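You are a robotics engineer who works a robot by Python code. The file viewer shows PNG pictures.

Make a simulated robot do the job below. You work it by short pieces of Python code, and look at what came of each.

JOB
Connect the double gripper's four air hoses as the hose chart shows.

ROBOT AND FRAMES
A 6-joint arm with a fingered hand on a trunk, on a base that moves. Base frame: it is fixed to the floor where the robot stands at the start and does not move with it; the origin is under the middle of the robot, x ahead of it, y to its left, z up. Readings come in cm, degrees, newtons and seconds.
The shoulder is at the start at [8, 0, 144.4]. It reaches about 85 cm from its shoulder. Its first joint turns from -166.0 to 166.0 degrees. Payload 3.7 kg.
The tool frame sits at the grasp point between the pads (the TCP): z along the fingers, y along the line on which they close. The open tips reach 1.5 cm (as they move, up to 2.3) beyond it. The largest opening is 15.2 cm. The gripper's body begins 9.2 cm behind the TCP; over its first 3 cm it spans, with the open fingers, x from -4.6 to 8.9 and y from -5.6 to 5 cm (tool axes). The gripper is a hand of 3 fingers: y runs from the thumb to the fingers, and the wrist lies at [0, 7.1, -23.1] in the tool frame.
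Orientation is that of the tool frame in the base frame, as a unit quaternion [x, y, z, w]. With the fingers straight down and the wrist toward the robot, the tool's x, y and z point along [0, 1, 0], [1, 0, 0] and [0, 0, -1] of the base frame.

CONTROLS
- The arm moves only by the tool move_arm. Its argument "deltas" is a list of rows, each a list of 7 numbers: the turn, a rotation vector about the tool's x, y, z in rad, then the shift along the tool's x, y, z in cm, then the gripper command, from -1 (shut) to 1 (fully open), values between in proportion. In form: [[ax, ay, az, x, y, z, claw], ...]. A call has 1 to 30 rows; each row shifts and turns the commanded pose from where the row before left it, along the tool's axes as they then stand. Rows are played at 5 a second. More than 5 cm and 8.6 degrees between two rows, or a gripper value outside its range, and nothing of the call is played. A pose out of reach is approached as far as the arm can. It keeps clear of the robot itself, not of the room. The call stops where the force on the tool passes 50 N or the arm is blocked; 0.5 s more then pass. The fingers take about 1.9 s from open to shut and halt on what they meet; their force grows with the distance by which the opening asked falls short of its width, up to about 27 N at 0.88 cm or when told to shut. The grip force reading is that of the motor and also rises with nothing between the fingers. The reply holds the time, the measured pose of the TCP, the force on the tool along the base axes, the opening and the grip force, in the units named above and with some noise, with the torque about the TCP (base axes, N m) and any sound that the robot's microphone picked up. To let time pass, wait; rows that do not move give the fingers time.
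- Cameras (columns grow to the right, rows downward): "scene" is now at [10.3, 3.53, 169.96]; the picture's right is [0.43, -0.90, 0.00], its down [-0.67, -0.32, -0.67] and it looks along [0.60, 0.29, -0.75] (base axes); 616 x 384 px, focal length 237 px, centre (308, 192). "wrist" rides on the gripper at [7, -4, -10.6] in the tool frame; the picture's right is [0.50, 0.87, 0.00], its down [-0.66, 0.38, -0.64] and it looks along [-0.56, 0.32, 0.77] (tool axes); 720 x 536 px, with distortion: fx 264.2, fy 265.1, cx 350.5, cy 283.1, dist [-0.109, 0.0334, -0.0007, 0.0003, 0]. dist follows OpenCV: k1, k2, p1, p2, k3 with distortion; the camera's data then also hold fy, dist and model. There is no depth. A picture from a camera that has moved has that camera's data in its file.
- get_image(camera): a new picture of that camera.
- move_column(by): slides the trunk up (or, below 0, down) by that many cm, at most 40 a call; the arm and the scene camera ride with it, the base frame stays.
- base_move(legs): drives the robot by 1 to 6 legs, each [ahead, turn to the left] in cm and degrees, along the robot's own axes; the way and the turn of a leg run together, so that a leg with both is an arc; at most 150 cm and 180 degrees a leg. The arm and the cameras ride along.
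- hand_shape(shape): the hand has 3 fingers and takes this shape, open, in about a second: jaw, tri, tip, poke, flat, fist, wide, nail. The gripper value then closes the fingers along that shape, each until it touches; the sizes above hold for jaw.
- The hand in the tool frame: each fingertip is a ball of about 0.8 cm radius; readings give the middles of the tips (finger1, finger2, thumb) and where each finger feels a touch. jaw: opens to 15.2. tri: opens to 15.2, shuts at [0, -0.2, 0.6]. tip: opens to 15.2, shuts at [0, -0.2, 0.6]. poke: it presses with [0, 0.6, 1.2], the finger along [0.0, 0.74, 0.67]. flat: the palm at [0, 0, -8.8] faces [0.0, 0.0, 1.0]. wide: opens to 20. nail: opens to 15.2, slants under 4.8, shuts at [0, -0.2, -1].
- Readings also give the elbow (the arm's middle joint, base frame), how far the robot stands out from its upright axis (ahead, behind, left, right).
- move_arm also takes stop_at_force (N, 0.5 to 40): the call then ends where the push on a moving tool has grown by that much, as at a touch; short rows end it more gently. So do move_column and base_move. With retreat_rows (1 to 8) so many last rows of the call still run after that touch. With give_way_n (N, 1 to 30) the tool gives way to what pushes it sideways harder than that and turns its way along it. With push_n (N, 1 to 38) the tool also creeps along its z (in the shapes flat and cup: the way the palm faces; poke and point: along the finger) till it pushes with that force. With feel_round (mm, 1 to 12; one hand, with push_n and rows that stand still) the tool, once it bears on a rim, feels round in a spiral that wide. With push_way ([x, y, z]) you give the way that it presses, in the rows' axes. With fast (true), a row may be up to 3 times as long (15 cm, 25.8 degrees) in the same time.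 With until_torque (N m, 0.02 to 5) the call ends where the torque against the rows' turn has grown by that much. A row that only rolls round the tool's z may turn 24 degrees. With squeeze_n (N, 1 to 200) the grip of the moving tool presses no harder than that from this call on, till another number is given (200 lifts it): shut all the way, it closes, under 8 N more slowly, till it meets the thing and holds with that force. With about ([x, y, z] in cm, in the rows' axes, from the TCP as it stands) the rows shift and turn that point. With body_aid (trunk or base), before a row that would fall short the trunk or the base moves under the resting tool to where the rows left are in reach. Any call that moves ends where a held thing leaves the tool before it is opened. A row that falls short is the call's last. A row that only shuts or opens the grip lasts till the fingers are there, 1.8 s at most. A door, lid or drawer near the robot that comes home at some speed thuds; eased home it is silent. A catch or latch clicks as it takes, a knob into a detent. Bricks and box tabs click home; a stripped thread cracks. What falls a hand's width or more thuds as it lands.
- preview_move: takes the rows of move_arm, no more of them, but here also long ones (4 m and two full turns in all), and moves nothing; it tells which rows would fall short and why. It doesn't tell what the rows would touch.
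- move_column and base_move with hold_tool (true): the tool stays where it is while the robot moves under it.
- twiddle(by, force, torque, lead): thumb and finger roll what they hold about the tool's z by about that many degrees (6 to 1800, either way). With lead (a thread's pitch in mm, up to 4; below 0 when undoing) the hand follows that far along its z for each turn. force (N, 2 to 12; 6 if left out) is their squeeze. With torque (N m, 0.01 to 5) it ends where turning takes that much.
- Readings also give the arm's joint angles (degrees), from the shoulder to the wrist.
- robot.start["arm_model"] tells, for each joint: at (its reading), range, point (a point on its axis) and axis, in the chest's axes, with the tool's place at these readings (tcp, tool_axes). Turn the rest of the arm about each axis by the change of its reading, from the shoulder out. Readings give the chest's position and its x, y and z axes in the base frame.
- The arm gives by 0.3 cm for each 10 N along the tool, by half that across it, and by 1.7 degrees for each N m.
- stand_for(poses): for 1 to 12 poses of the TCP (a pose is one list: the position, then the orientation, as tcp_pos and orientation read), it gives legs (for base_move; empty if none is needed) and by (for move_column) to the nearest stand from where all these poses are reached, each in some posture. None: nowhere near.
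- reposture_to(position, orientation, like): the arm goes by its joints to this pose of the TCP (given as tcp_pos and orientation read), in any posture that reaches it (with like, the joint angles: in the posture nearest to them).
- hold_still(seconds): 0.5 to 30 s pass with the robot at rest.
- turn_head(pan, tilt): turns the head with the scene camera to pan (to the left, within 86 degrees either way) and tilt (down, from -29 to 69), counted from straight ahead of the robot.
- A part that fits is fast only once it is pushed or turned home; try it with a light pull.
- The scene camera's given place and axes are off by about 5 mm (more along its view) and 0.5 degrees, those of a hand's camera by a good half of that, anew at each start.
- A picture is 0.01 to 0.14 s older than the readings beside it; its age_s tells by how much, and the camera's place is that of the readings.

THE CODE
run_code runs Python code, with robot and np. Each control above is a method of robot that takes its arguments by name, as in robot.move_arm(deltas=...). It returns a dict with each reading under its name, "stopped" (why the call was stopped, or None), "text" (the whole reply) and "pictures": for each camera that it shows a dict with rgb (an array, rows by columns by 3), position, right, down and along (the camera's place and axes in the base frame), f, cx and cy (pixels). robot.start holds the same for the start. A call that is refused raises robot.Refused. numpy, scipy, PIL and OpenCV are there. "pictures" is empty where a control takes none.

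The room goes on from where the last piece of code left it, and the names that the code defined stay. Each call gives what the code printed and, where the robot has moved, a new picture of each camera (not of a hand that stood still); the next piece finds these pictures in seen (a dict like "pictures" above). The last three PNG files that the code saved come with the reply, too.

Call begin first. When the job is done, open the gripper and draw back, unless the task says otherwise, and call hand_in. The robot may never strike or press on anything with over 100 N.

Request:
begin()

```text
The code runs in /workdir/runs/start0.
clock: 0.0
tcp_pos: [19.68, 45.92, 98.77]
orientation: [0.707, 0.707, 0.0, 0.0]
force: [-0.1, -0.7, 0.6]
moment: [-0.04, 0.02, 0.0]
opening: 15.21
grip_force: 0.1
shape: jaw
fingertips: [[7.31, 4.22, 0.61], [-7.28, 4.2, 0.68], [-0.01, -8.38, 0.52]]
joint angles: [-67.9, 37.0, 0.0, 66.2, 40.8, -114.3, 81.5]
elbow: [16.8, 21.57, 119.17]
trunk travel left (down, up): [-80.4, 3.6]
robot x, y, heading: [-0.22, -0.14, -0.0]
stands out: [32.2, 26.8, 55.5, 30.4]
chest position: [0.06, 0.05, 144.27]
chest axes: [[1.0, 0.0, 0.0], [0.0, 1.0, -0.0002], [0.0, 0.0002, 1.0]]
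head pan, tilt: [25.6, 48.2]
at 0 s; pictures: scene, wrist
```

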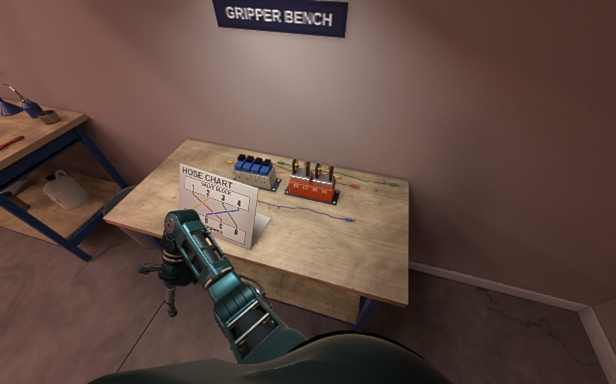

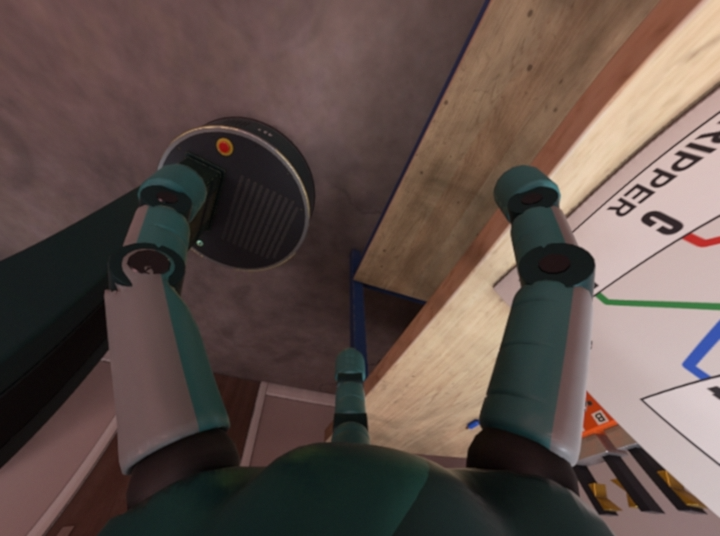

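```python
from PIL import Image
import cv2
print({k:v for k,v in robot.start.items() if k not in('pictures','text')})
for c,p in robot.start['pictures'].items():
    print(c,{k:v for k,v in p.items() if k!='rgb'})
im=robot.start['pictures']['scene']['rgb']
Image.fromarray(im[130:290,160:430]).resize((1350,800),Image.LANCZOS).save('a.png')
```

```text
{'stopped': None, 'clock': 0.0, 'tcp_pos': [19.68, 45.92, 98.77], 'orientation': [0.707, 0.707, 0.0, 0.0], 'force': [-0.1, -0.7, 0.6], 'moment': [-0.04, 0.02, 0.0], 'opening': 15.21, 'grip_force': 0.1, 'shape': 'jaw', 'fingertips': [[7.31, 4.22, 0.61], [-7.28, 4.2, 0.68], [-0.01, -8.38, 0.52]], 'joint angles': [-67.9, 37.0, 0.0, 66.2, 40.8, -114.3, 81.5], 'elbow': [16.8, 21.57, 119.17], 'trunk travel left (down, up)': [-80.4, 3.6], 'robot x, y, heading': [-0.22, -0.14, -0.0], 'stands out': [32.2, 26.8, 55.5, 30.4], 'chest position': [0.06, 0.05, 144.27], 'chest axes': [[1.0, 0.0, 0.0], [0.0, 1.0, -0.0002], [0.0, 0.0002, 1.0]], 'head pan, tilt': [25.6, 48.2], 'arm_model': {'at': [-67.86, 37.0, 0.0, 66.21, 40.78, -114.27, 81.54], 'range': [[-164.0, 164.0], [-66.0, 124.0], [0.0, 0.0], [2.0, 147.0], [-164.0, 164.0], [-115.0, 55.0], [-172.0, 172.0]], 'point': [[8.0, -0.02, 9.83], [8.0, -0.02, 0.01], [10.32, 5.69, -8.17], [16.8, 21.6, -25.14], [20.17, 29.89, -26.63], [26.7, 45.94, -22.56], [22.21, 45.94, -27.93]], 'axis': [[0.0, 0.0002, -1.0], [0.9262, -0.3769, -0.0001], [0.0, 0.0, 0.0], [0.9262, -0.3769, -0.0001], [0.367, 0.9017, 0.2287], [0.7577, -0.1471, -0.6358], [-0.6428, 0.0002, -0.766]], 'slides': [False, False, False, False, False, False, False], 'tcp': [19.63, 45.95, -45.62], 'tool_axes': [[0.0001, 1.0, 0.0002], [1.0, -0.0001, 0.0], [0.0, 0.0002, -1.0]]}}
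scene {'position': array([ 10.3 ,   3.53, 169.96]), 'right': array([ 4.314e-01, -9.021e-01,  1.000e-04]), 'down': array([-0.6725, -0.3217, -0.6665]), 'along': array([ 0.6013,  0.2875, -0.7455]), 'f': 236.9, 'cx': 308.0, 'cy': 192.0, 'age_s': 0.028}
wrist {'position': array([ 15.54,  53.02, 109.47]), 'right': array([ 8.665e-01,  4.991e-01, -2.000e-04]), 'down': array([ 0.3821, -0.6631,  0.6437]), 'along': array([ 0.3212, -0.5578, -0.7653]), 'f': 264.2, 'cx': 350.5, 'cy': 283.1, 'fy': 265.1, 'dist': array([-0.109 ,  0.0334, -0.0007,  0.0003,  0.    ]), 'model': 'radial', 'age_s': 0.029}
at 0 s; pictures: a.png
```

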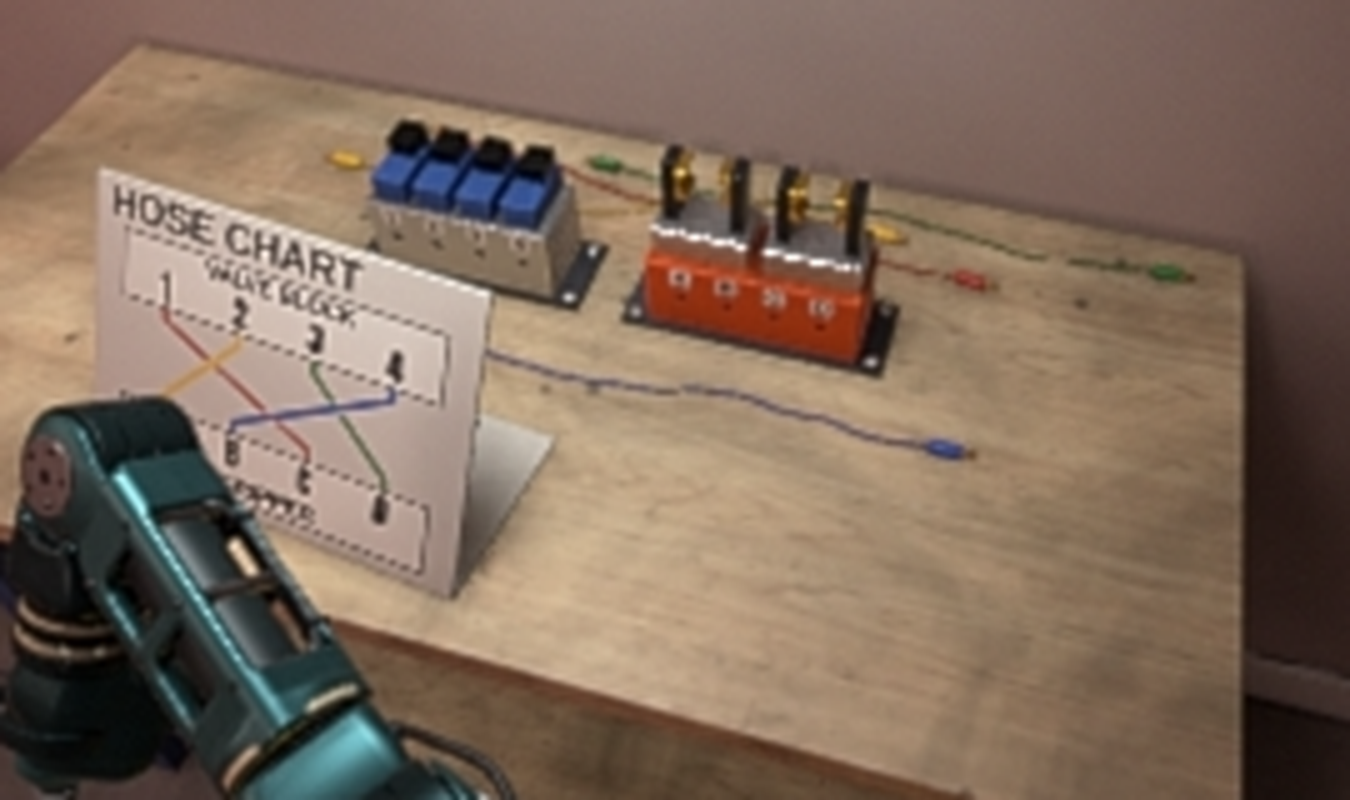

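```python
from scipy.spatial.transform import Rotation as Rot
import json, pickle
np.set_printoptions(precision=2,suppress=True,linewidth=150)
def ray(p,u,v):
    if 'dist' in p and p['dist'] is not None:
        K=np.array([[p['f'],0,p['cx']],[0,p['fy'],p['cy']],[0,0,1]])
        x,y=cv2.undistortPointsIter(np.array([[[u,v]]],float),K,np.array(p['dist']),None,None,(3,100,1e-9))[0,0]
    else:
        x,y=(u-p['cx'])/p['f'],(v-p['cy'])/p['f']
    d=x*np.array(p['right'])+y*np.array(p['down'])+np.array(p['along'])
    return np.array(p['position'],float),d/np.linalg.norm(d)
def onz(p,u,v,z):
    o,d=ray(p,u,v); return o+d*(z-o[2])/d[2]
def proj(p,P):
    P=np.atleast_2d(np.array(P,float))-p['position']
    c=np.stack([P@p['right'],P@p['down'],P@p['along']],1)
    x=c[:,0]/c[:,2];y=c[:,1]/c[:,2]
    if 'dist' in p:
        k1,k2,p1,p2,k3=p['dist'];r2=x*x+y*y
        k=1+k1*r2+k2*r2*r2
        x,y=x*k+2*p1*x*y+p2*(r2+2*x*x),y*k+p1*(r2+2*y*y)+2*p2*x*y
        return np.stack([p['f']*x+p['cx'],p['fy']*y+p['cy']],1)
    return np.stack([p['f']*x+p['cx'],p['f']*y+p['cy']],1)
def tri(obs):
    A=np.zeros((3,3));b=np.zeros(3)
    for p,u,v in obs:
        o,d=ray(p,u,v);M=np.eye(3)-np.outer(d,d);A+=M;b+=M@o
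    X=np.linalg.solve(A,b)
    return X,[np.round(proj(p,X)[0]-[u,v],1).tolist() for p,u,v in obs]
S0=robot.start['pictures']['scene'];W0=robot.start['pictures']['wrist']
print(tri([(S0,250.8,249.3),(W0,494,286)]))
for z in (75,80,85,90):
    print(z,[onz(S0,u,v,z)[:2] for u,v in [(188,138),(409,180),(408,305),(103,217),(250.8,249.3),(275.6,191.7),(336,205),(285,194)]])
```

```text
(array([41.76, 43.71, 84.87]), [[-0.0, -0.2], [-0.7, -0.1]])
75 [array([ 96.05, 134.35]), array([119.62,  -7.25]), array([ 51.61, -18.5 ]), array([ 28.57, 123.89]), array([45.33, 48.3 ]), array([79.56, 55.98]), array([85.02, 23.35]), array([80.3 , 50.61])]
80 [array([ 91.54, 127.46]), array([113.86,  -6.68]), array([ 49.44, -17.34]), array([ 27.61, 117.55]), array([43.48, 45.94]), array([75.92, 53.22]), array([81.09, 22.31]), array([76.62, 48.13])]
85 [array([ 87.02, 120.57]), array([108.1 ,  -6.12]), array([ 47.26, -16.18]), array([ 26.65, 111.22]), array([41.64, 43.59]), array([72.27, 50.45]), array([77.15, 21.26]), array([72.93, 45.65])]
90 [array([ 82.51, 113.68]), array([102.35,  -5.55]), array([ 45.09, -15.02]), array([ 25.69, 104.88]), array([39.8 , 41.23]), array([68.62, 47.69]), array([73.22, 20.22]), array([69.25, 43.17])]
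at 0 s; pictures: none, as the robot has not moved
```

```python
ST={'r':robot.start,'g':1.0}
def upd(r):
    ST['r']=r; return r
def pose(r=None):
    r=r or ST['r']
    return np.array(r['tcp_pos'],float),Rot.from_quat(r['orientation']).as_matrix()
def brief(r=None):
    r=r or ST['r']
    print({k:r.get(k) for k in ('stopped','clock','tcp_pos','orientation','force','opening','grip_force','joint angles')})
def mkrows(p0,R0,p1,R1,g,step=3.0,astep=7.0,n=None):
    rv=Rot.from_matrix(R0.T@R1).as_rotvec()
    if n is None:
        n=int(max(1,np.ceil(np.linalg.norm(p1-p0)/step),np.ceil(np.degrees(np.linalg.norm(rv))/astep)))
    rows=[];R=R0.copy();dR=Rot.from_rotvec(rv/n).as_matrix()
    for i in range(n):
        Rn=R@dR
        Ruse=Rn if ST.get('after',False) else R
        rows.append(list(rv/n)+list(Ruse.T@((p1-p0)/n))+[g]);R=Rn
    return [[float(x) for x in r] for r in rows]
def goto(p1=None,R1=None,g=None,step=3.0,astep=7.0,**kw):
    p0,R0=pose()
    p1=p0 if p1 is None else np.array(p1,float)
    R1=R0 if R1 is None else R1
    if g is not None: ST['g']=g
    rows=mkrows(p0,R0,p1,R1,ST['g'],step,astep)
    for i in range(0,len(rows),30):
        r=upd(robot.move_arm(deltas=rows[i:i+30],**kw))
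        if r['stopped']: print('STOP',r['stopped']);break
    p,R=pose()
    e=np.linalg.norm(p-p1);ea=np.degrees(np.linalg.norm(Rot.from_matrix(R.T@R1).as_rotvec()))
    if e>0.3 or ea>1.5: print('off by',p-p1,round(ea,1))
    return r
def prev(p1,R1,p0=None,R0=None):
    a,b=pose()
    rows=mkrows(a,b,np.array(p1,float),R1,ST['g'],8,15)
    return robot.preview_move(deltas=rows)
p,R=pose()
r=goto(p+[0,0,18]);print(r['text'])
print(prev([45,20,118],R))
```

```text
off by [ -0.08   0.21 -17.21] 0.0
clock: 0.7
tcp_pos: [19.6, 46.13, 99.56]
orientation: [0.707, 0.707, 0.0, 0.0]
force: [-0.1, 0.1, -0.6]
moment: [-0.02, -0.02, -0.01]
opening: 15.21
grip_force: 0.0
shape: jaw
fingertips: [[7.31, 4.22, 0.61], [-7.28, 4.2, 0.68], [-0.01, -8.38, 0.52]]
joint angles: [-68.0, 37.4, 0.0, 67.3, 41.2, -115.3, 82.7]
elbow: [17.11, 21.83, 119.59]
out of reach, approached as far as the arm can: row 1 (row 1: joint 5 at its end (1 is at the shoulder); short by 2.2 cm and 0.0 degrees)
joints allow a turn about the tool's z of: [90.0, 0.0]
trunk travel left (down, up): [-80.4, 3.6]
robot x, y, heading: [-0.22, -0.14, -0.0]
stands out: [32.1, 26.8, 55.7, 30.4]
chest position: [0.05, 0.05, 144.27]
chest axes: [[1.0, 0.0, 0.0001], [0.0, 1.0, -0.0002], [-0.0001, 0.0002, 1.0]]
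head pan, tilt: [25.6, 48.2]
{'stopped': None, 'text': 'would fall short: row 1, 2, 3, 4, 5, 6 (row 1: joint 5 at its end (1 is at the shoulder); short by 6.8 cm and 0.0 degrees; no clear posture reaches the last pose from here; with body_aid the robot looks for a place from which the rows are in reach)\nfingertips at the last pose, as now bent (base frame): [[49.2, 27.2, 117.3], [49.2, 12.6, 117.3], [36.6, 19.9, 117.3]]', 'would fall short': 'row 1, 2, 3, 4, 5, 6 (row 1: joint 5 at its end (1 is at the shoulder); short by 6.8 cm and 0.0 degrees; no clear posture reaches the last pose from here; with body_aid the robot looks for a place from which the rows are in reach)', 'fingertips at the last pose, as now bent (base frame)': [[49.2, 27.2, 117.3], [49.2, 12.6, 117.3], [36.6, 19.9, 117.3]], 'pictures': {}}
at 1 s; pictures: scene, wrist
```

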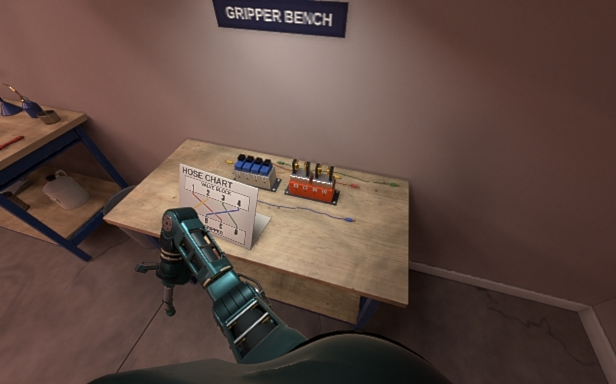

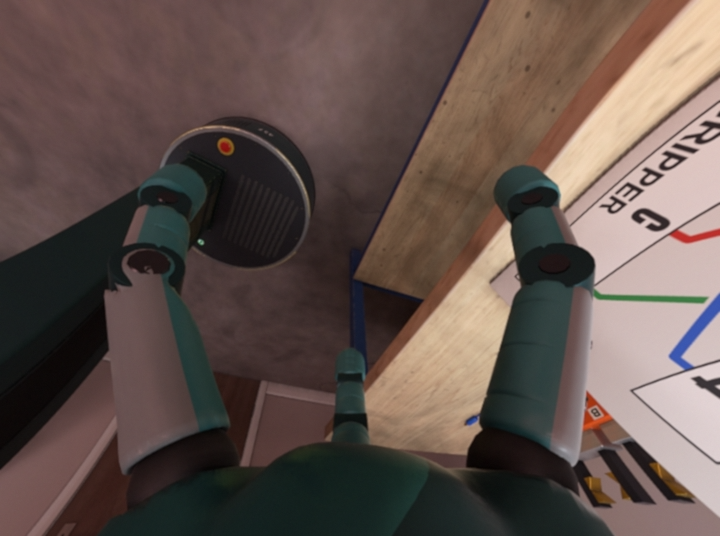

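```python
from scipy.optimize import least_squares
AM=robot.start['arm_model']
JI=[0,1,3,4,5,6]
Q0=np.array(AM['at'])[JI];QR=np.array(AM['range'])[JI];QP=np.array(AM['point'])[JI];QA=np.array(AM['axis'])[JI]
QA=QA/np.linalg.norm(QA,axis=1)[:,None]
TP0=np.array(AM['tcp']);TR0=np.array(AM['tool_axes']).T
def rodr(a,t):
    K=np.array([[0,-a[2],a[1]],[a[2],0,-a[0]],[-a[1],a[0],0]]);return np.eye(3)+np.sin(t)*K+(1-np.cos(t))*K@K
def fk(q,full=False):
    R=np.eye(3);t=np.zeros(3);pts=[]
    for i in range(6):
        pts.append(R@QP[i]+t)
        Ri=rodr(QA[i],np.radians(q[i]-Q0[i]));ti=QP[i]-Ri@QP[i]
        t=R@ti+t;R=R@Ri
    if full: return R@TP0+t,R@TR0,np.array(pts)
    return R@TP0+t,R@TR0
def chest(r=None):
    r=r or ST['r'];return np.array(r['chest position']),np.array(r['chest axes']).T
def curq(): return np.array(ST['r']['joint angles'])[JI]
def ik(p,R,q0,ch=None):
    cp,cR=ch or chest()
    pl=cR.T@(np.array(p)-cp);Rl=cR.T@R
    def f(q):
        a,b=fk(q);return np.r_[a-pl,30*Rot.from_matrix(b.T@Rl).as_rotvec()]
    s=least_squares(f,np.clip(q0,QR[:,0]+.01,QR[:,1]-.01),bounds=(QR[:,0],QR[:,1]),max_nfev=60)
    return s.x,np.linalg.norm(s.fun)
def ikall(p,R,ch=None,n=14):
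    rng=np.random.default_rng(0);out=[]
    for i in range(n):
        q0=rng.uniform(QR[:,0],QR[:,1]);q0[0]=rng.uniform(-60,60);q0[1]=rng.uniform(0,80)
        q,e=ik(p,R,q0,ch)
        if e<0.1 and not any(np.abs(q-o).max()<2 for o in out): out.append(q)
    return out
print(fk(curq()),chest())
print(fk(np.zeros(6),True))
print(fk(np.array([0,0,90,0,0,0]),True))
```

```text
(array([ 19.57,  46.09, -44.78]), array([[-0.,  1.,  0.],
       [ 1.,  0.,  0.],
       [ 0.,  0., -1.]])) (array([  0.05,   0.05, 144.27]), array([[ 1.,  0., -0.],
       [ 0.,  1.,  0.],
       [ 0., -0.,  1.]]))
(array([ 17.4,  -0. , -82.5]), array([[-0.  ,  0.77,  0.64],
       [ 1.  , -0.  ,  0.  ],
       [ 0.  ,  0.64, -0.77]]), array([[  8.  ,  -0.02,   9.83],
       [  8.  ,  -0.02,   0.01],
       [ 11.5 ,  -0.02, -34.12],
       [  8.  ,  -0.01, -42.49],
       [  8.  ,  -0.01, -60.29],
       [  8.  ,  -0.02, -67.29]]))
(array([ 59.88,  -0.02, -28.22]), array([[-0.  , -0.64,  0.77],
       [ 1.  , -0.  , -0.  ],
       [ 0.  ,  0.77,  0.64]]), array([[  8.  ,  -0.02,   9.83],
       [  8.  ,  -0.02,   0.01],
       [ 11.5 ,  -0.02, -34.12],
       [ 19.87,  -0.01, -37.62],
       [ 37.67,  -0.01, -37.62],
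       [ 44.67,  -0.03, -37.62]]))
at 1 s; pictures: none, as the robot has not moved
```

```python
def wfk(q,ch=None):
    cp,cR=ch or chest();a,b=fk(q);return cp+cR@a,cR@b
q=curq()
for qa in [q,[-68,25,100,41,-115,82],[-68,25,115,41,-105,82],[-30,25,115,20,-105,60],[-10,25,110,0,-100,0]]:
    a,b,pts=fk(np.array(qa,float),True);print(qa,wfk(np.array(qa,float))[0],b[:,2],pts[2]+chest()[0],pts[4]+chest()[0])
for n,(u,v) in dict(greenR=(393,184),greenL=(281,162.5),redR=(354,185.8),yelR=(337,177),yelL=(229,162),blueR=(349,220)).items():
    print(n,onz(S0,u,v,85.5))
```

```text
[ -68.    37.4   67.3   41.2 -115.3   82.7] [19.63 46.13 99.48] [ 0.  0. -1.] [ 16.86  21.83 119.29] [ 26.67  46.13 122.56]
[-68, 25, 100, 41, -115, 82] [ 19.52  45.86 104.48] [ 0.13  0.33 -0.93] [ 14.65  16.35 114.83] [ 23.43  38.09 126.98]
[-68, 25, 115, 41, -105, 82] [ 20.61  50.51 114.7 ] [ 0.24  0.65 -0.72] [ 14.65  16.35 114.83] [ 21.95  34.43 132.63]
[-30, 25, 115, 20, -105, 60] [ 55.45  27.5  116.22] [ 0.82  0.2  -0.53] [ 23.29   8.83 114.82] [ 40.18  18.58 132.63]
[-10, 25, 110, 0, -100, 0] [ 66.17  10.27 118.06] [ 0.95  0.17 -0.26] [ 25.38   3.09 114.82] [ 46.04   6.73 130.86]
greenR [101.28   0.57  85.5 ]
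greenL [91.36 58.4  85.5 ]
redR [91.82 17.54 85.5 ]
yelR [93.97 27.24 85.5 ]
yelL [79.62 83.89 85.5 ]
blueR [71.42 13.1  85.5 ]
at 1 s; pictures: none, as the robot has not moved
```

```python
def rows_from(poses,g,p0=None,R0=None):
    if p0 is None: p0,R0=pose()
    rows=[]
    for p,R in poses:
        rv=Rot.from_matrix(R0.T@R).as_rotvec()
        Ruse=R if ST.get('after',False) else R0
        rows.append([float(x) for x in list(rv)+list(Ruse.T@(p-p0))+[g]]);p0,R0=p,R
    return rows
def play(rows,**kw):
    for i in range(0,len(rows),30):
        r=upd(robot.move_arm(deltas=rows[i:i+30],**kw))
        if r['stopped']: print('STOP',r['stopped']);break
        if 'out of reach' in r['text']: print([l for l in r['text'].split('\n') if 'out of reach' in l]);break
    return r
def jmove(q1,step=3.0,astep=6.0,**kw):
    q0=curq();q1=np.array(q1,float)
    n=2
    while True:
        ps=[wfk(q0+(q1-q0)*i/n) for i in range(n+1)]
        if max(np.linalg.norm(ps[i+1][0]-ps[i][0]) for i in range(n))<step and max(np.degrees(Rot.from_matrix(ps[i][1].T@ps[i+1][1]).magnitude()) for i in range(n))<astep: break
        n+=1
    r=play(rows_from(ps[1:],ST['g']),**kw)
    print('jmove err',pose()[0]-ps[-1][0],curq()-q1)
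    return r
jmove([-68,25,115,41,-105,82]);brief()
```

```text
jmove err [0.03 0.05 0.18] [ 0.1  0.3  0.   0.  -0.2  0. ]
{'stopped': None, 'clock': 3.0, 'tcp_pos': [20.64, 50.56, 114.88], 'orientation': [0.688, 0.623, 0.33, -0.171], 'force': [-0.4, 0.7, 0.1], 'opening': 15.21, 'grip_force': 0.0, 'joint angles': [-67.9, 25.3, 0.0, 115.0, 41.0, -105.2, 82.0]}
at 3 s; pictures: scene, wrist
```

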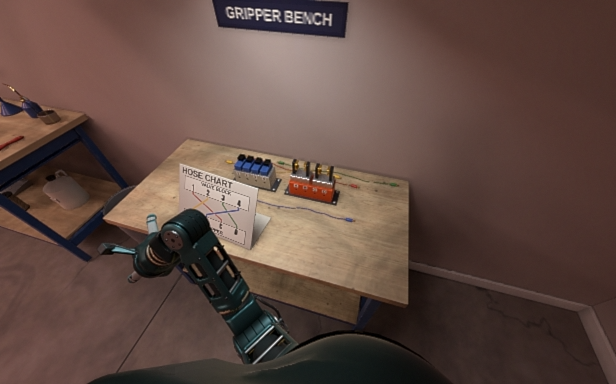

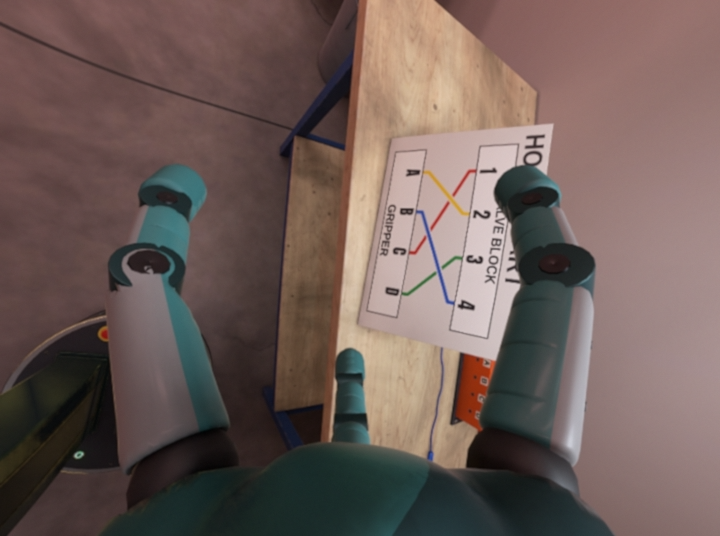

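```python
W1=seen['wrist'];S1=seen['scene']
print(tri([(S1,180,163.5),(W1,553,124)]))
print(tri([(S1,250.8,249.3),(W1,358,324),(W0,494,286)]))
print(tri([(S1,188,138),(W1,537,92)]))
print(tri([(S1,349,220),(W1,431,456),(W0,473,425)]))
print(onz(S1,258,188,103.5),onz(S1,270.5,217.5,85),onz(W1,391,139,85))
TH=np.radians(9.2)
def Rz(a): return Rot.from_euler('z',a,degrees=True).as_matrix()
def Rgrip(yaw,tilt,side=1):
    # plug points along heading yaw; fingers tilted forward by tilt; side=+1: tool y to the left (camera behind)
    t=np.radians(tilt);z=np.array([np.sin(t),0,-np.cos(t)]);y=np.array([0,side,0.]);x=np.cross(y,z)
    return Rz(yaw)@np.stack([x,y,z],1)
for side in (1,-1):
  for tilt in (0,20,35,50):
    print(side,tilt,ikall([62,25,92],Rgrip(9.2,tilt,side),ch=(np.array([10,20,125.]),Rz(9.2))))
```

```text
(array([ 52.57,  80.32, 107.41]), [[-0.5, -0.3], [-1.2, 1.5]])
(array([41.69, 43.73, 84.82]), [[-0.1, -0.0], [0.8, 0.3], [-1.1, -0.7]])
(array([ 88.86, 123.5 ,  82.99]), [[-0.2, -0.1], [-0.3, 0.5]])
(array([71.34, 13.3 , 85.83]), [[-0.4, -0.4], [-0.3, 2.2], [0.6, -1.6]])
[ 57.52  47.28 103.5 ] [58.19 44.67 85.  ] [39.2  79.66 85.  ]
1 0 []
1 20 []
1 35 [array([  -6.88,   14.41,  126.36,  -45.66, -105.  ,  -97.05])]
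1 50 [array([ -8.02,   3.36, 130.67, -45.93, -89.37, -81.95])]
-1 0 []
-1 20 []
-1 35 [array([  18.65,   16.36,  123.19,   52.87, -109.94,   90.91])]
-1 50 [array([ 21.51,   5.92, 127.38,  54.92, -96.45,  75.15])]
at 3 s; pictures: none, as the robot has not moved
```

```python
jmove([-60,25,125,30,-95,82]);
jmove([0,20,130,0,-95,82]);brief();print(ST['r']['stands out'])
```

```text
jmove err [ 0.08 -0.19 -0.29] [ 0.2 -0.5 -0.2  0.2  0.5 -0.4]
jmove err [-0.2  -0.07 -0.17] [ 0.2 -0.5  0.   0.3  0.5  0.2]
{'stopped': None, 'clock': 9.9, 'tcp_pos': [57.88, -9.38, 122.48], 'orientation': [0.821, -0.101, 0.454, 0.331], 'force': [-0.2, 0.0, 0.9], 'opening': 15.21, 'grip_force': 0.0, 'joint angles': [0.2, 19.5, 0.0, 130.0, 0.3, -94.5, 82.2]}
[63.6, 26.8, 30.4, 30.4]
at 10 s; pictures: scene, wrist
```

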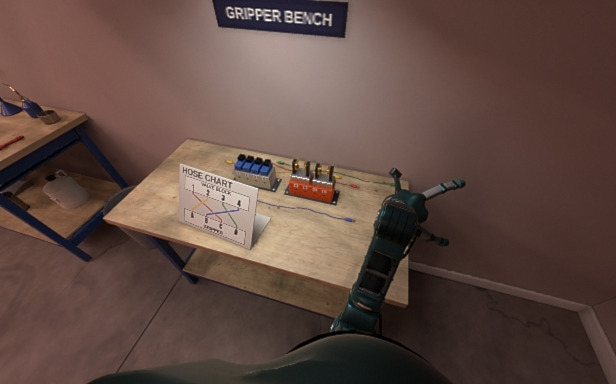

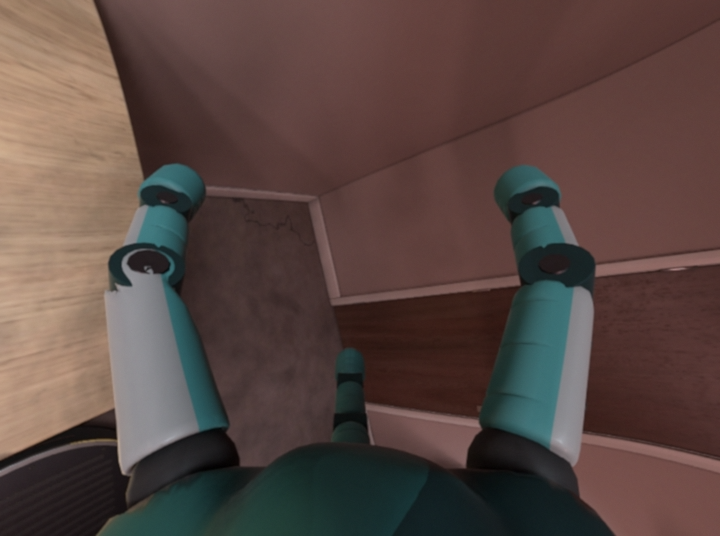

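```python
RT=Rz(9.2)
def T2B(v): return RT@np.array(v,float)
def B2T(v): return (np.array(v,float))@RT
p,R=pose();print([ (p+R@np.array(f)) for f in ST['r']['fingertips']])
def drive_to(xy,h,rev=False):
    x,y,a=ST['r']['robot x, y, heading'];d=np.array(xy[:2])-[x,y];L=np.linalg.norm(d)
    b=np.degrees(np.arctan2(d[1],d[0]))
    if rev: b+=180;L=-L
    w=lambda t:(t+180)%360-180
    legs=[[0,float(w(b-a))],[float(L),0],[0,float(w(h-b))]]
    r=upd(robot.base_move(legs=legs));print(legs,r['stopped'],r['robot x, y, heading'],B2T(list(r['robot x, y, heading'][:2])+[0]))
    return r
drive_to(T2B([10,22,0]),9.2)
upd(robot.turn_head(pan=8,tilt=48));
```

```text
[array([ 60.47, -11.99, 130.1 ]), array([ 52.25, -13.99, 118.21]), array([ 62.14,  -3.34, 118.49])]
[[0, 74.34337145122487], [24.359642369867643, 0], [0, -65.14337145122488]] None [6.12, 23.69, 10.1] [ 9.83 22.41  0.  ]
at 19 s; pictures: scene, wrist
```

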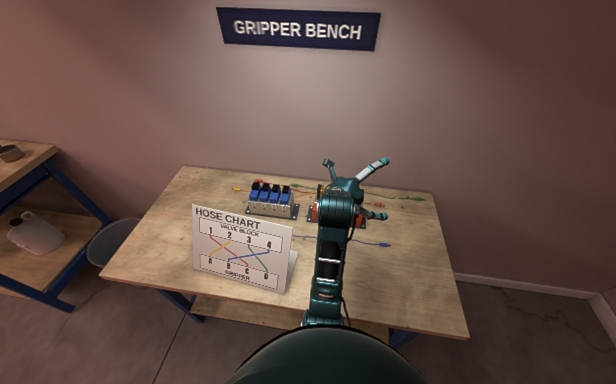

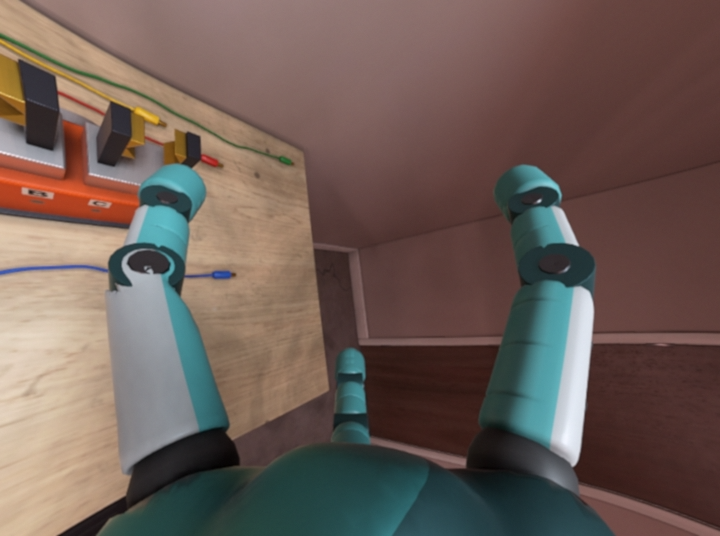

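```python
cp,cR=chest()
for dz in (0,-10,-20):
  for P in ([66,20,100],[68,20,92]):
    print(dz,P,ikall(T2B(P),Rgrip(9.2,35,1),ch=(cp+[0,0,dz],cR)))
jmove([0,20,130,-20,-100,-97]);brief()
```

```text
0 [66, 20, 100] [array([ -6.18,  10.95, 103.  , -44.  , -86.01, -77.93])]
0 [68, 20, 92] [array([ -5.79,  12.58,  83.14, -46.29, -72.83, -65.08])]
-10 [66, 20, 100] [array([  -6.18,   18.48,  116.01,  -44.86, -100.75,  -92.3 ])]
-10 [68, 20, 92] [array([ -5.79,  15.13, 101.54, -43.72, -87.72, -80.06])]
-20 [66, 20, 100] [array([  -6.18,   31.14,  122.86,  -49.4 , -114.11, -107.25])]
-20 [68, 20, 92] [array([  -5.8 ,   23.24,  113.23,  -44.91, -101.96,  -93.91])]
jmove err [-0.03 -0.02 -0.07] [ 0.1 -0.3  0.   0.2  0.3  0.4]
{'stopped': None, 'clock': 25.6, 'tcp_pos': [61.88, 35.22, 118.17], 'orientation': [-0.175, 0.887, 0.186, 0.385], 'force': [0.0, 0.3, -0.8], 'opening': 15.21, 'grip_force': 0.0, 'joint angles': [0.1, 19.7, 0.0, 130.0, -19.8, -99.7, -96.6]}
at 26 s; pictures: scene, wrist
```

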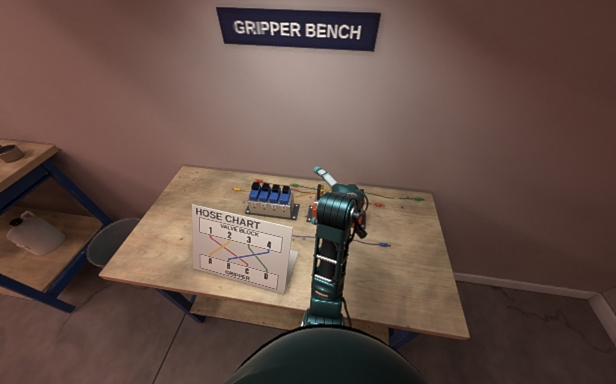

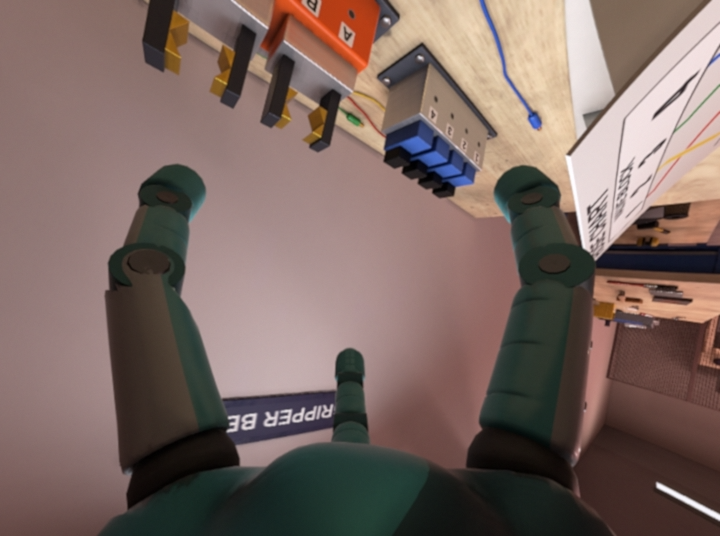

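```python
def goT(P,R=None,**kw): 
    r=goto(T2B(P),R,**kw);return r
def up(name,p,rot=0,crop=None,s=2):
    im=Image.fromarray(p['rgb'])
    if crop: im=im.crop(crop)
    im=im.resize((int(im.width*s),int(im.height*s)),Image.BICUBIC)
    if rot: im=im.rotate(rot,expand=True)
    im.save(name)
def snap(c='wrist'):
    return robot.get_image(camera=c)['pictures'][c]
goT([64,17,112],Rgrip(9.2,42,1));
goT([68,17,99],Rgrip(9.2,28,1));brief()
W2=snap();up('a.png',W2,180)
```

```text
off by [-0.3  -0.14 -0.05] 0.2
{'stopped': None, 'clock': 28.5, 'tcp_pos': [64.11, 27.51, 98.95], 'orientation': [-0.078, 0.968, 0.02, 0.24], 'force': [-0.5, -0.4, -0.9], 'opening': 15.21, 'grip_force': 0.0, 'joint angles': [-0.7, 17.6, 0.0, 94.1, -40.8, -86.3, -84.7]}
at 28 s; pictures: scene, wrist, a.png
```

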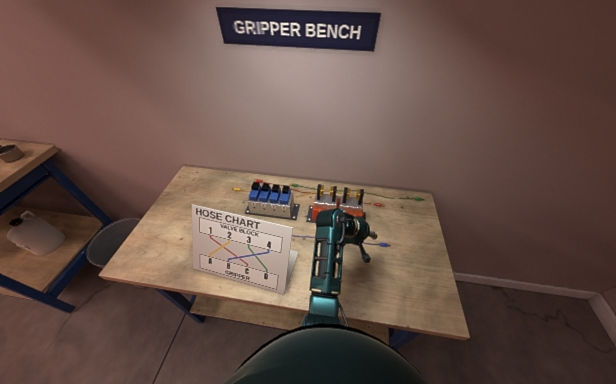

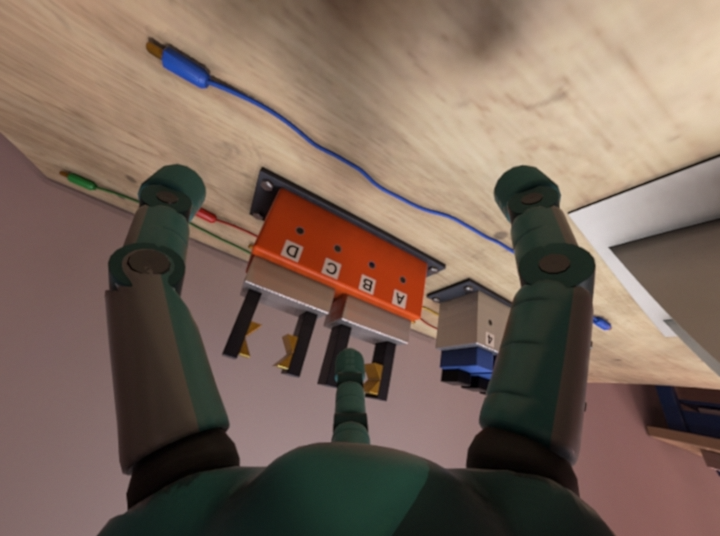

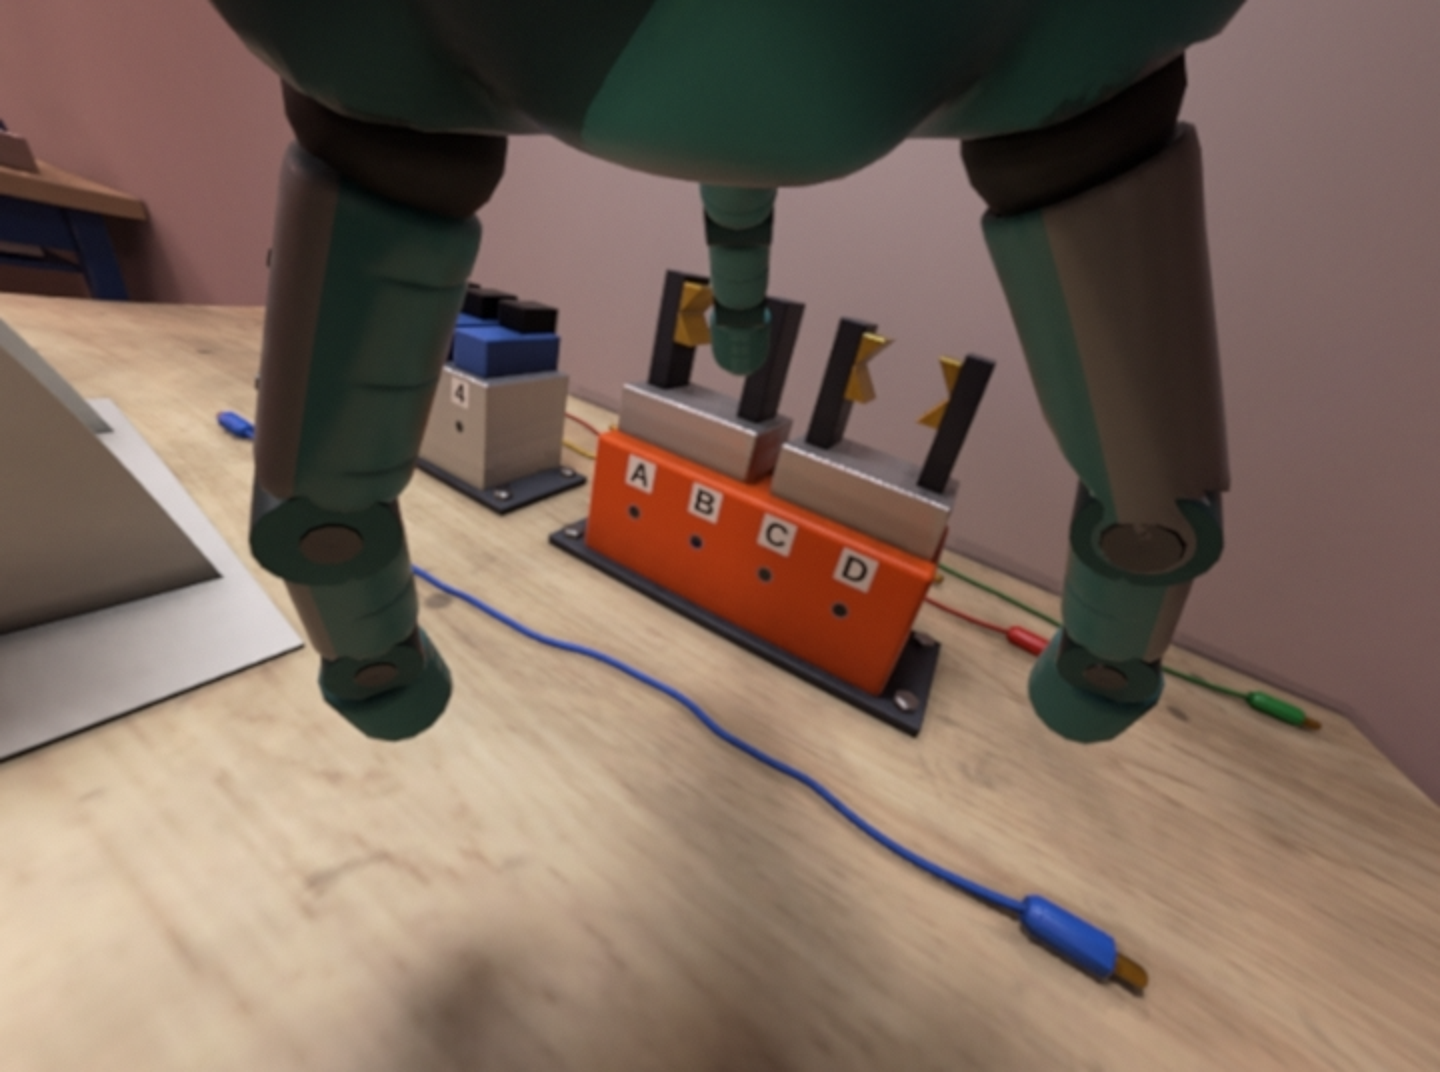

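```python
def grip(g,n=1,**kw):
    ST['g']=g;return upd(robot.move_arm(deltas=[[0,0,0,0,0,0,g]]*n,**kw))
ims=[]
for sh in ('jaw','tip','nail'):
    upd(robot.hand_shape(shape=sh))
    for g in (0,-0.4,-0.6,-0.7,-0.8,-0.9,-1):
        r=grip(g,2);print(sh,g,r['opening'],r['grip_force'],r['fingertips'])
        if g in(-0.6,-0.8): ims.append(snap()['rgb'][130:430,200:500])
Image.fromarray(np.vstack([np.hstack(ims[0::2]),np.hstack(ims[1::2])])).resize((1350,900),Image.BICUBIC).save('a.png')
```

```text
jaw 0 7.5 0.1 [[3.93, 2.27, 0.62], [-3.91, 2.34, 0.59], [0.01, -4.65, 0.71]]
jaw -0.4 4.54 0.1 [[2.63, 1.53, 0.65], [-2.63, 1.53, 0.61], [0.02, -3.05, 0.61]]
jaw -0.6 2.86 0.0 [[1.64, 1.02, 0.46], [-1.72, 1.02, 0.48], [0.01, -2.09, 0.47]]
jaw -0.7 2.06 0.0 [[1.39, 0.76, 0.53], [-1.43, 0.83, 0.54], [0.0, -1.89, 0.61]]
jaw -0.8 1.39 0.0 [[1.31, 0.67, 0.6], [-1.34, 0.74, 0.63], [0.06, -1.67, 0.62]]
jaw -0.9 0.69 0.0 [[0.95, 0.52, 0.63], [-0.89, 0.47, 0.66], [-0.02, -1.3, 0.6]]
jaw -1 0.0 26.8 [[0.48, 0.33, 0.63], [-0.51, 0.3, 0.59], [-0.01, -0.51, 0.65]]
tip 0 7.56 0.0 [[4.01, 2.25, 0.58], [-4.04, 2.31, 0.6], [0.0, -4.58, 0.67]]
tip -0.4 4.52 0.1 [[2.49, 1.53, 0.49], [-2.5, 1.46, 0.5], [-0.01, -3.01, 0.66]]
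tip -0.6 3.03 0.0 [[1.71, 0.99, 0.37], [-1.6, 0.86, 0.37], [0.0, -1.97, 0.61]]
tip -0.7 2.43 0.0 [[1.71, 0.99, 0.62], [-1.63, 1.06, 0.62], [-0.08, -1.92, 0.59]]
tip -0.8 1.37 0.1 [[1.3, 0.8, 0.58], [-1.28, 0.82, 0.64], [0.01, -1.65, 0.55]]
tip -0.9 0.66 0.0 [[0.92, 0.48, 0.62], [-0.88, 0.51, 0.62], [0.05, -1.08, 0.68]]
tip -1 0.0 26.7 [[0.55, 0.27, 0.62], [-0.59, 0.27, 0.67], [-0.06, -0.58, 0.64]]
nail 0 7.39 0.0 [[3.84, 2.27, 0.64], [-3.93, 2.35, 0.66], [-0.01, -4.65, 0.57]]
nail -0.4 4.72 0.1 [[2.63, 1.54, -1.01], [-2.66, 1.61, -0.96], [0.06, -3.11, -1.0]]
nail -0.6 2.93 0.1 [[2.0, 1.09, -0.97], [-1.94, 1.07, -1.04], [0.07, -2.43, -0.99]]
nail -0.7 2.18 0.1 [[1.62, 0.94, -1.04], [-1.68, 1.03, -0.96], [-0.05, -2.09, -0.93]]
nail -0.8 1.4 0.2 [[1.33, 0.69, -0.96], [-1.34, 0.77, -1.07], [0.02, -1.58, -0.99]]
nail -0.9 0.66 0.1 [[0.74, 0.49, -1.13], [-0.93, 0.55, -1.17], [-0.07, -1.01, -1.16]]
nail -1 0.0 26.3 [[0.61, 0.23, -0.94], [-0.61, 0.28, -0.99], [0.05, -0.6, -1.03]]
at 60 s; pictures: scene, wrist, a.png
```

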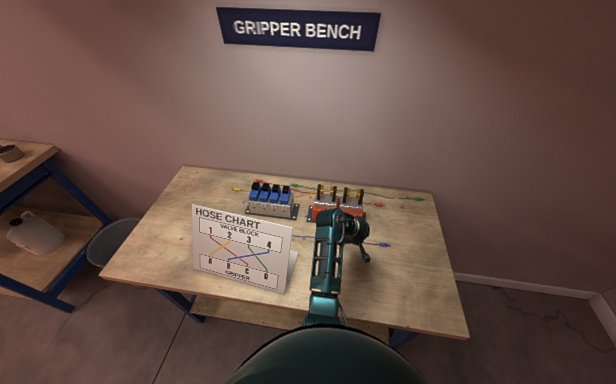

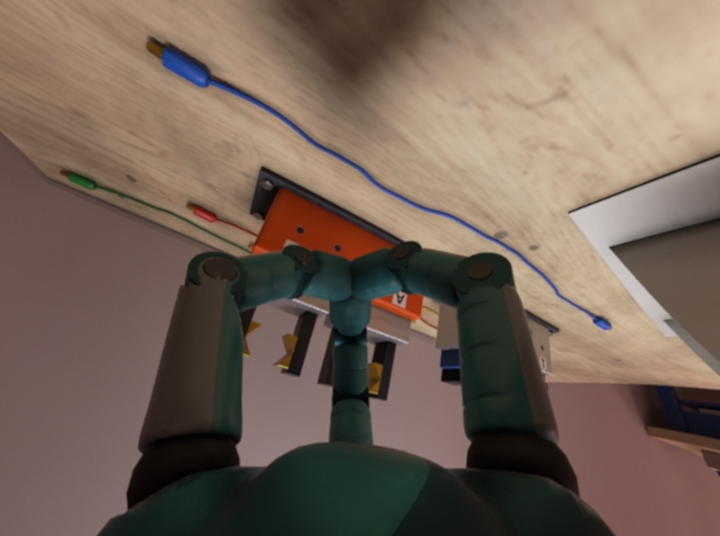

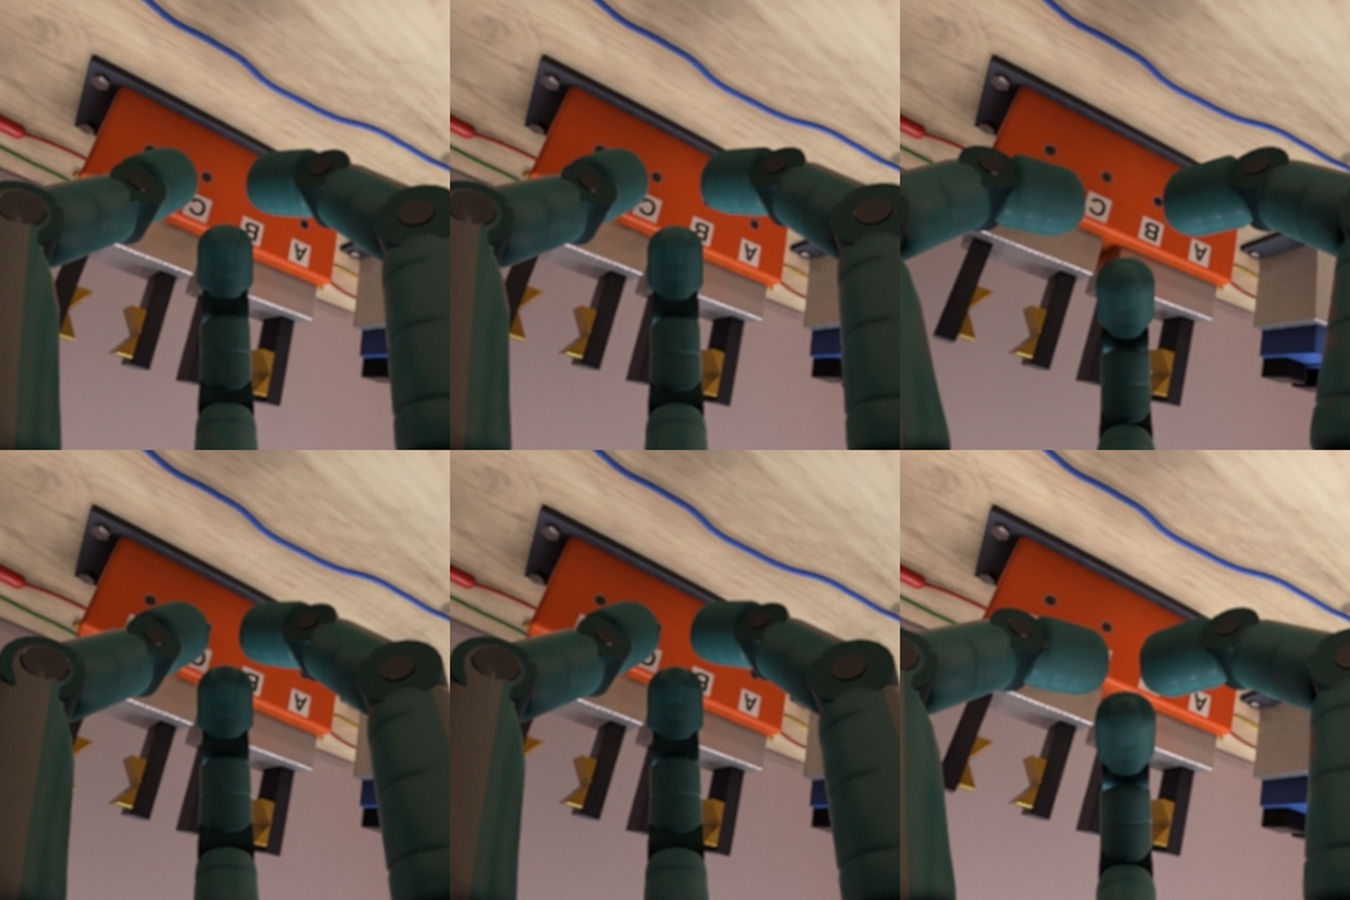

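```python
upd(robot.hand_shape(shape='jaw'));ST['g']=1
for u,v in [(208,81),(165,55),(150,42),(180,77),(192,60),(602,322)]: print(B2T(onz(W2,u,v,85.6)))
for dz in (0,-10):
  cp,cR=chest()
  for tilt in (0,10,20):
    print(dz,tilt,ikall(T2B([71,3,92]),Rgrip(9.2,tilt,1),ch=(cp+[0,0,dz],cR)))
goT([70,5,92],Rgrip(9.2,10,1));brief()
W3=snap();up('a.png',W3,180)
```

```text
[73.45  3.17 85.6 ]
[73.38 -0.04 85.6 ]
[73.1  -0.98 85.6 ]
[74.5   0.91 85.6 ]
[72.51  1.99 85.6 ]
[73.12 61.14 85.6 ]
0 0 []
0 10 [array([ 15.38,  41.46,  42.23, -39.41, -68.34, -90.69])]
0 20 [array([ 16.54,  31.72,  58.36, -37.34, -64.96, -89.59])]
-10 0 [array([  14.34,   49.81,   47.99,  -38.77,  -87.56, -105.18])]
-10 10 [array([  15.37,   40.36,   66.24,  -36.23,  -86.54, -105.03])]
-10 20 [array([  16.54,   32.78,   78.3 ,  -33.69,  -82.13, -102.27])]
{'stopped': None, 'clock': 62.4, 'tcp_pos': [68.52, 16.29, 91.96], 'orientation': [-0.082, 0.993, 0.007, 0.089], 'force': [-0.6, -0.2, 0.6], 'opening': 15.08, 'grip_force': 0.0, 'joint angles': [13.3, 37.4, 0.0, 49.9, -38.9, -72.2, -91.5]}
at 62 s; pictures: scene, wrist, a.png
```

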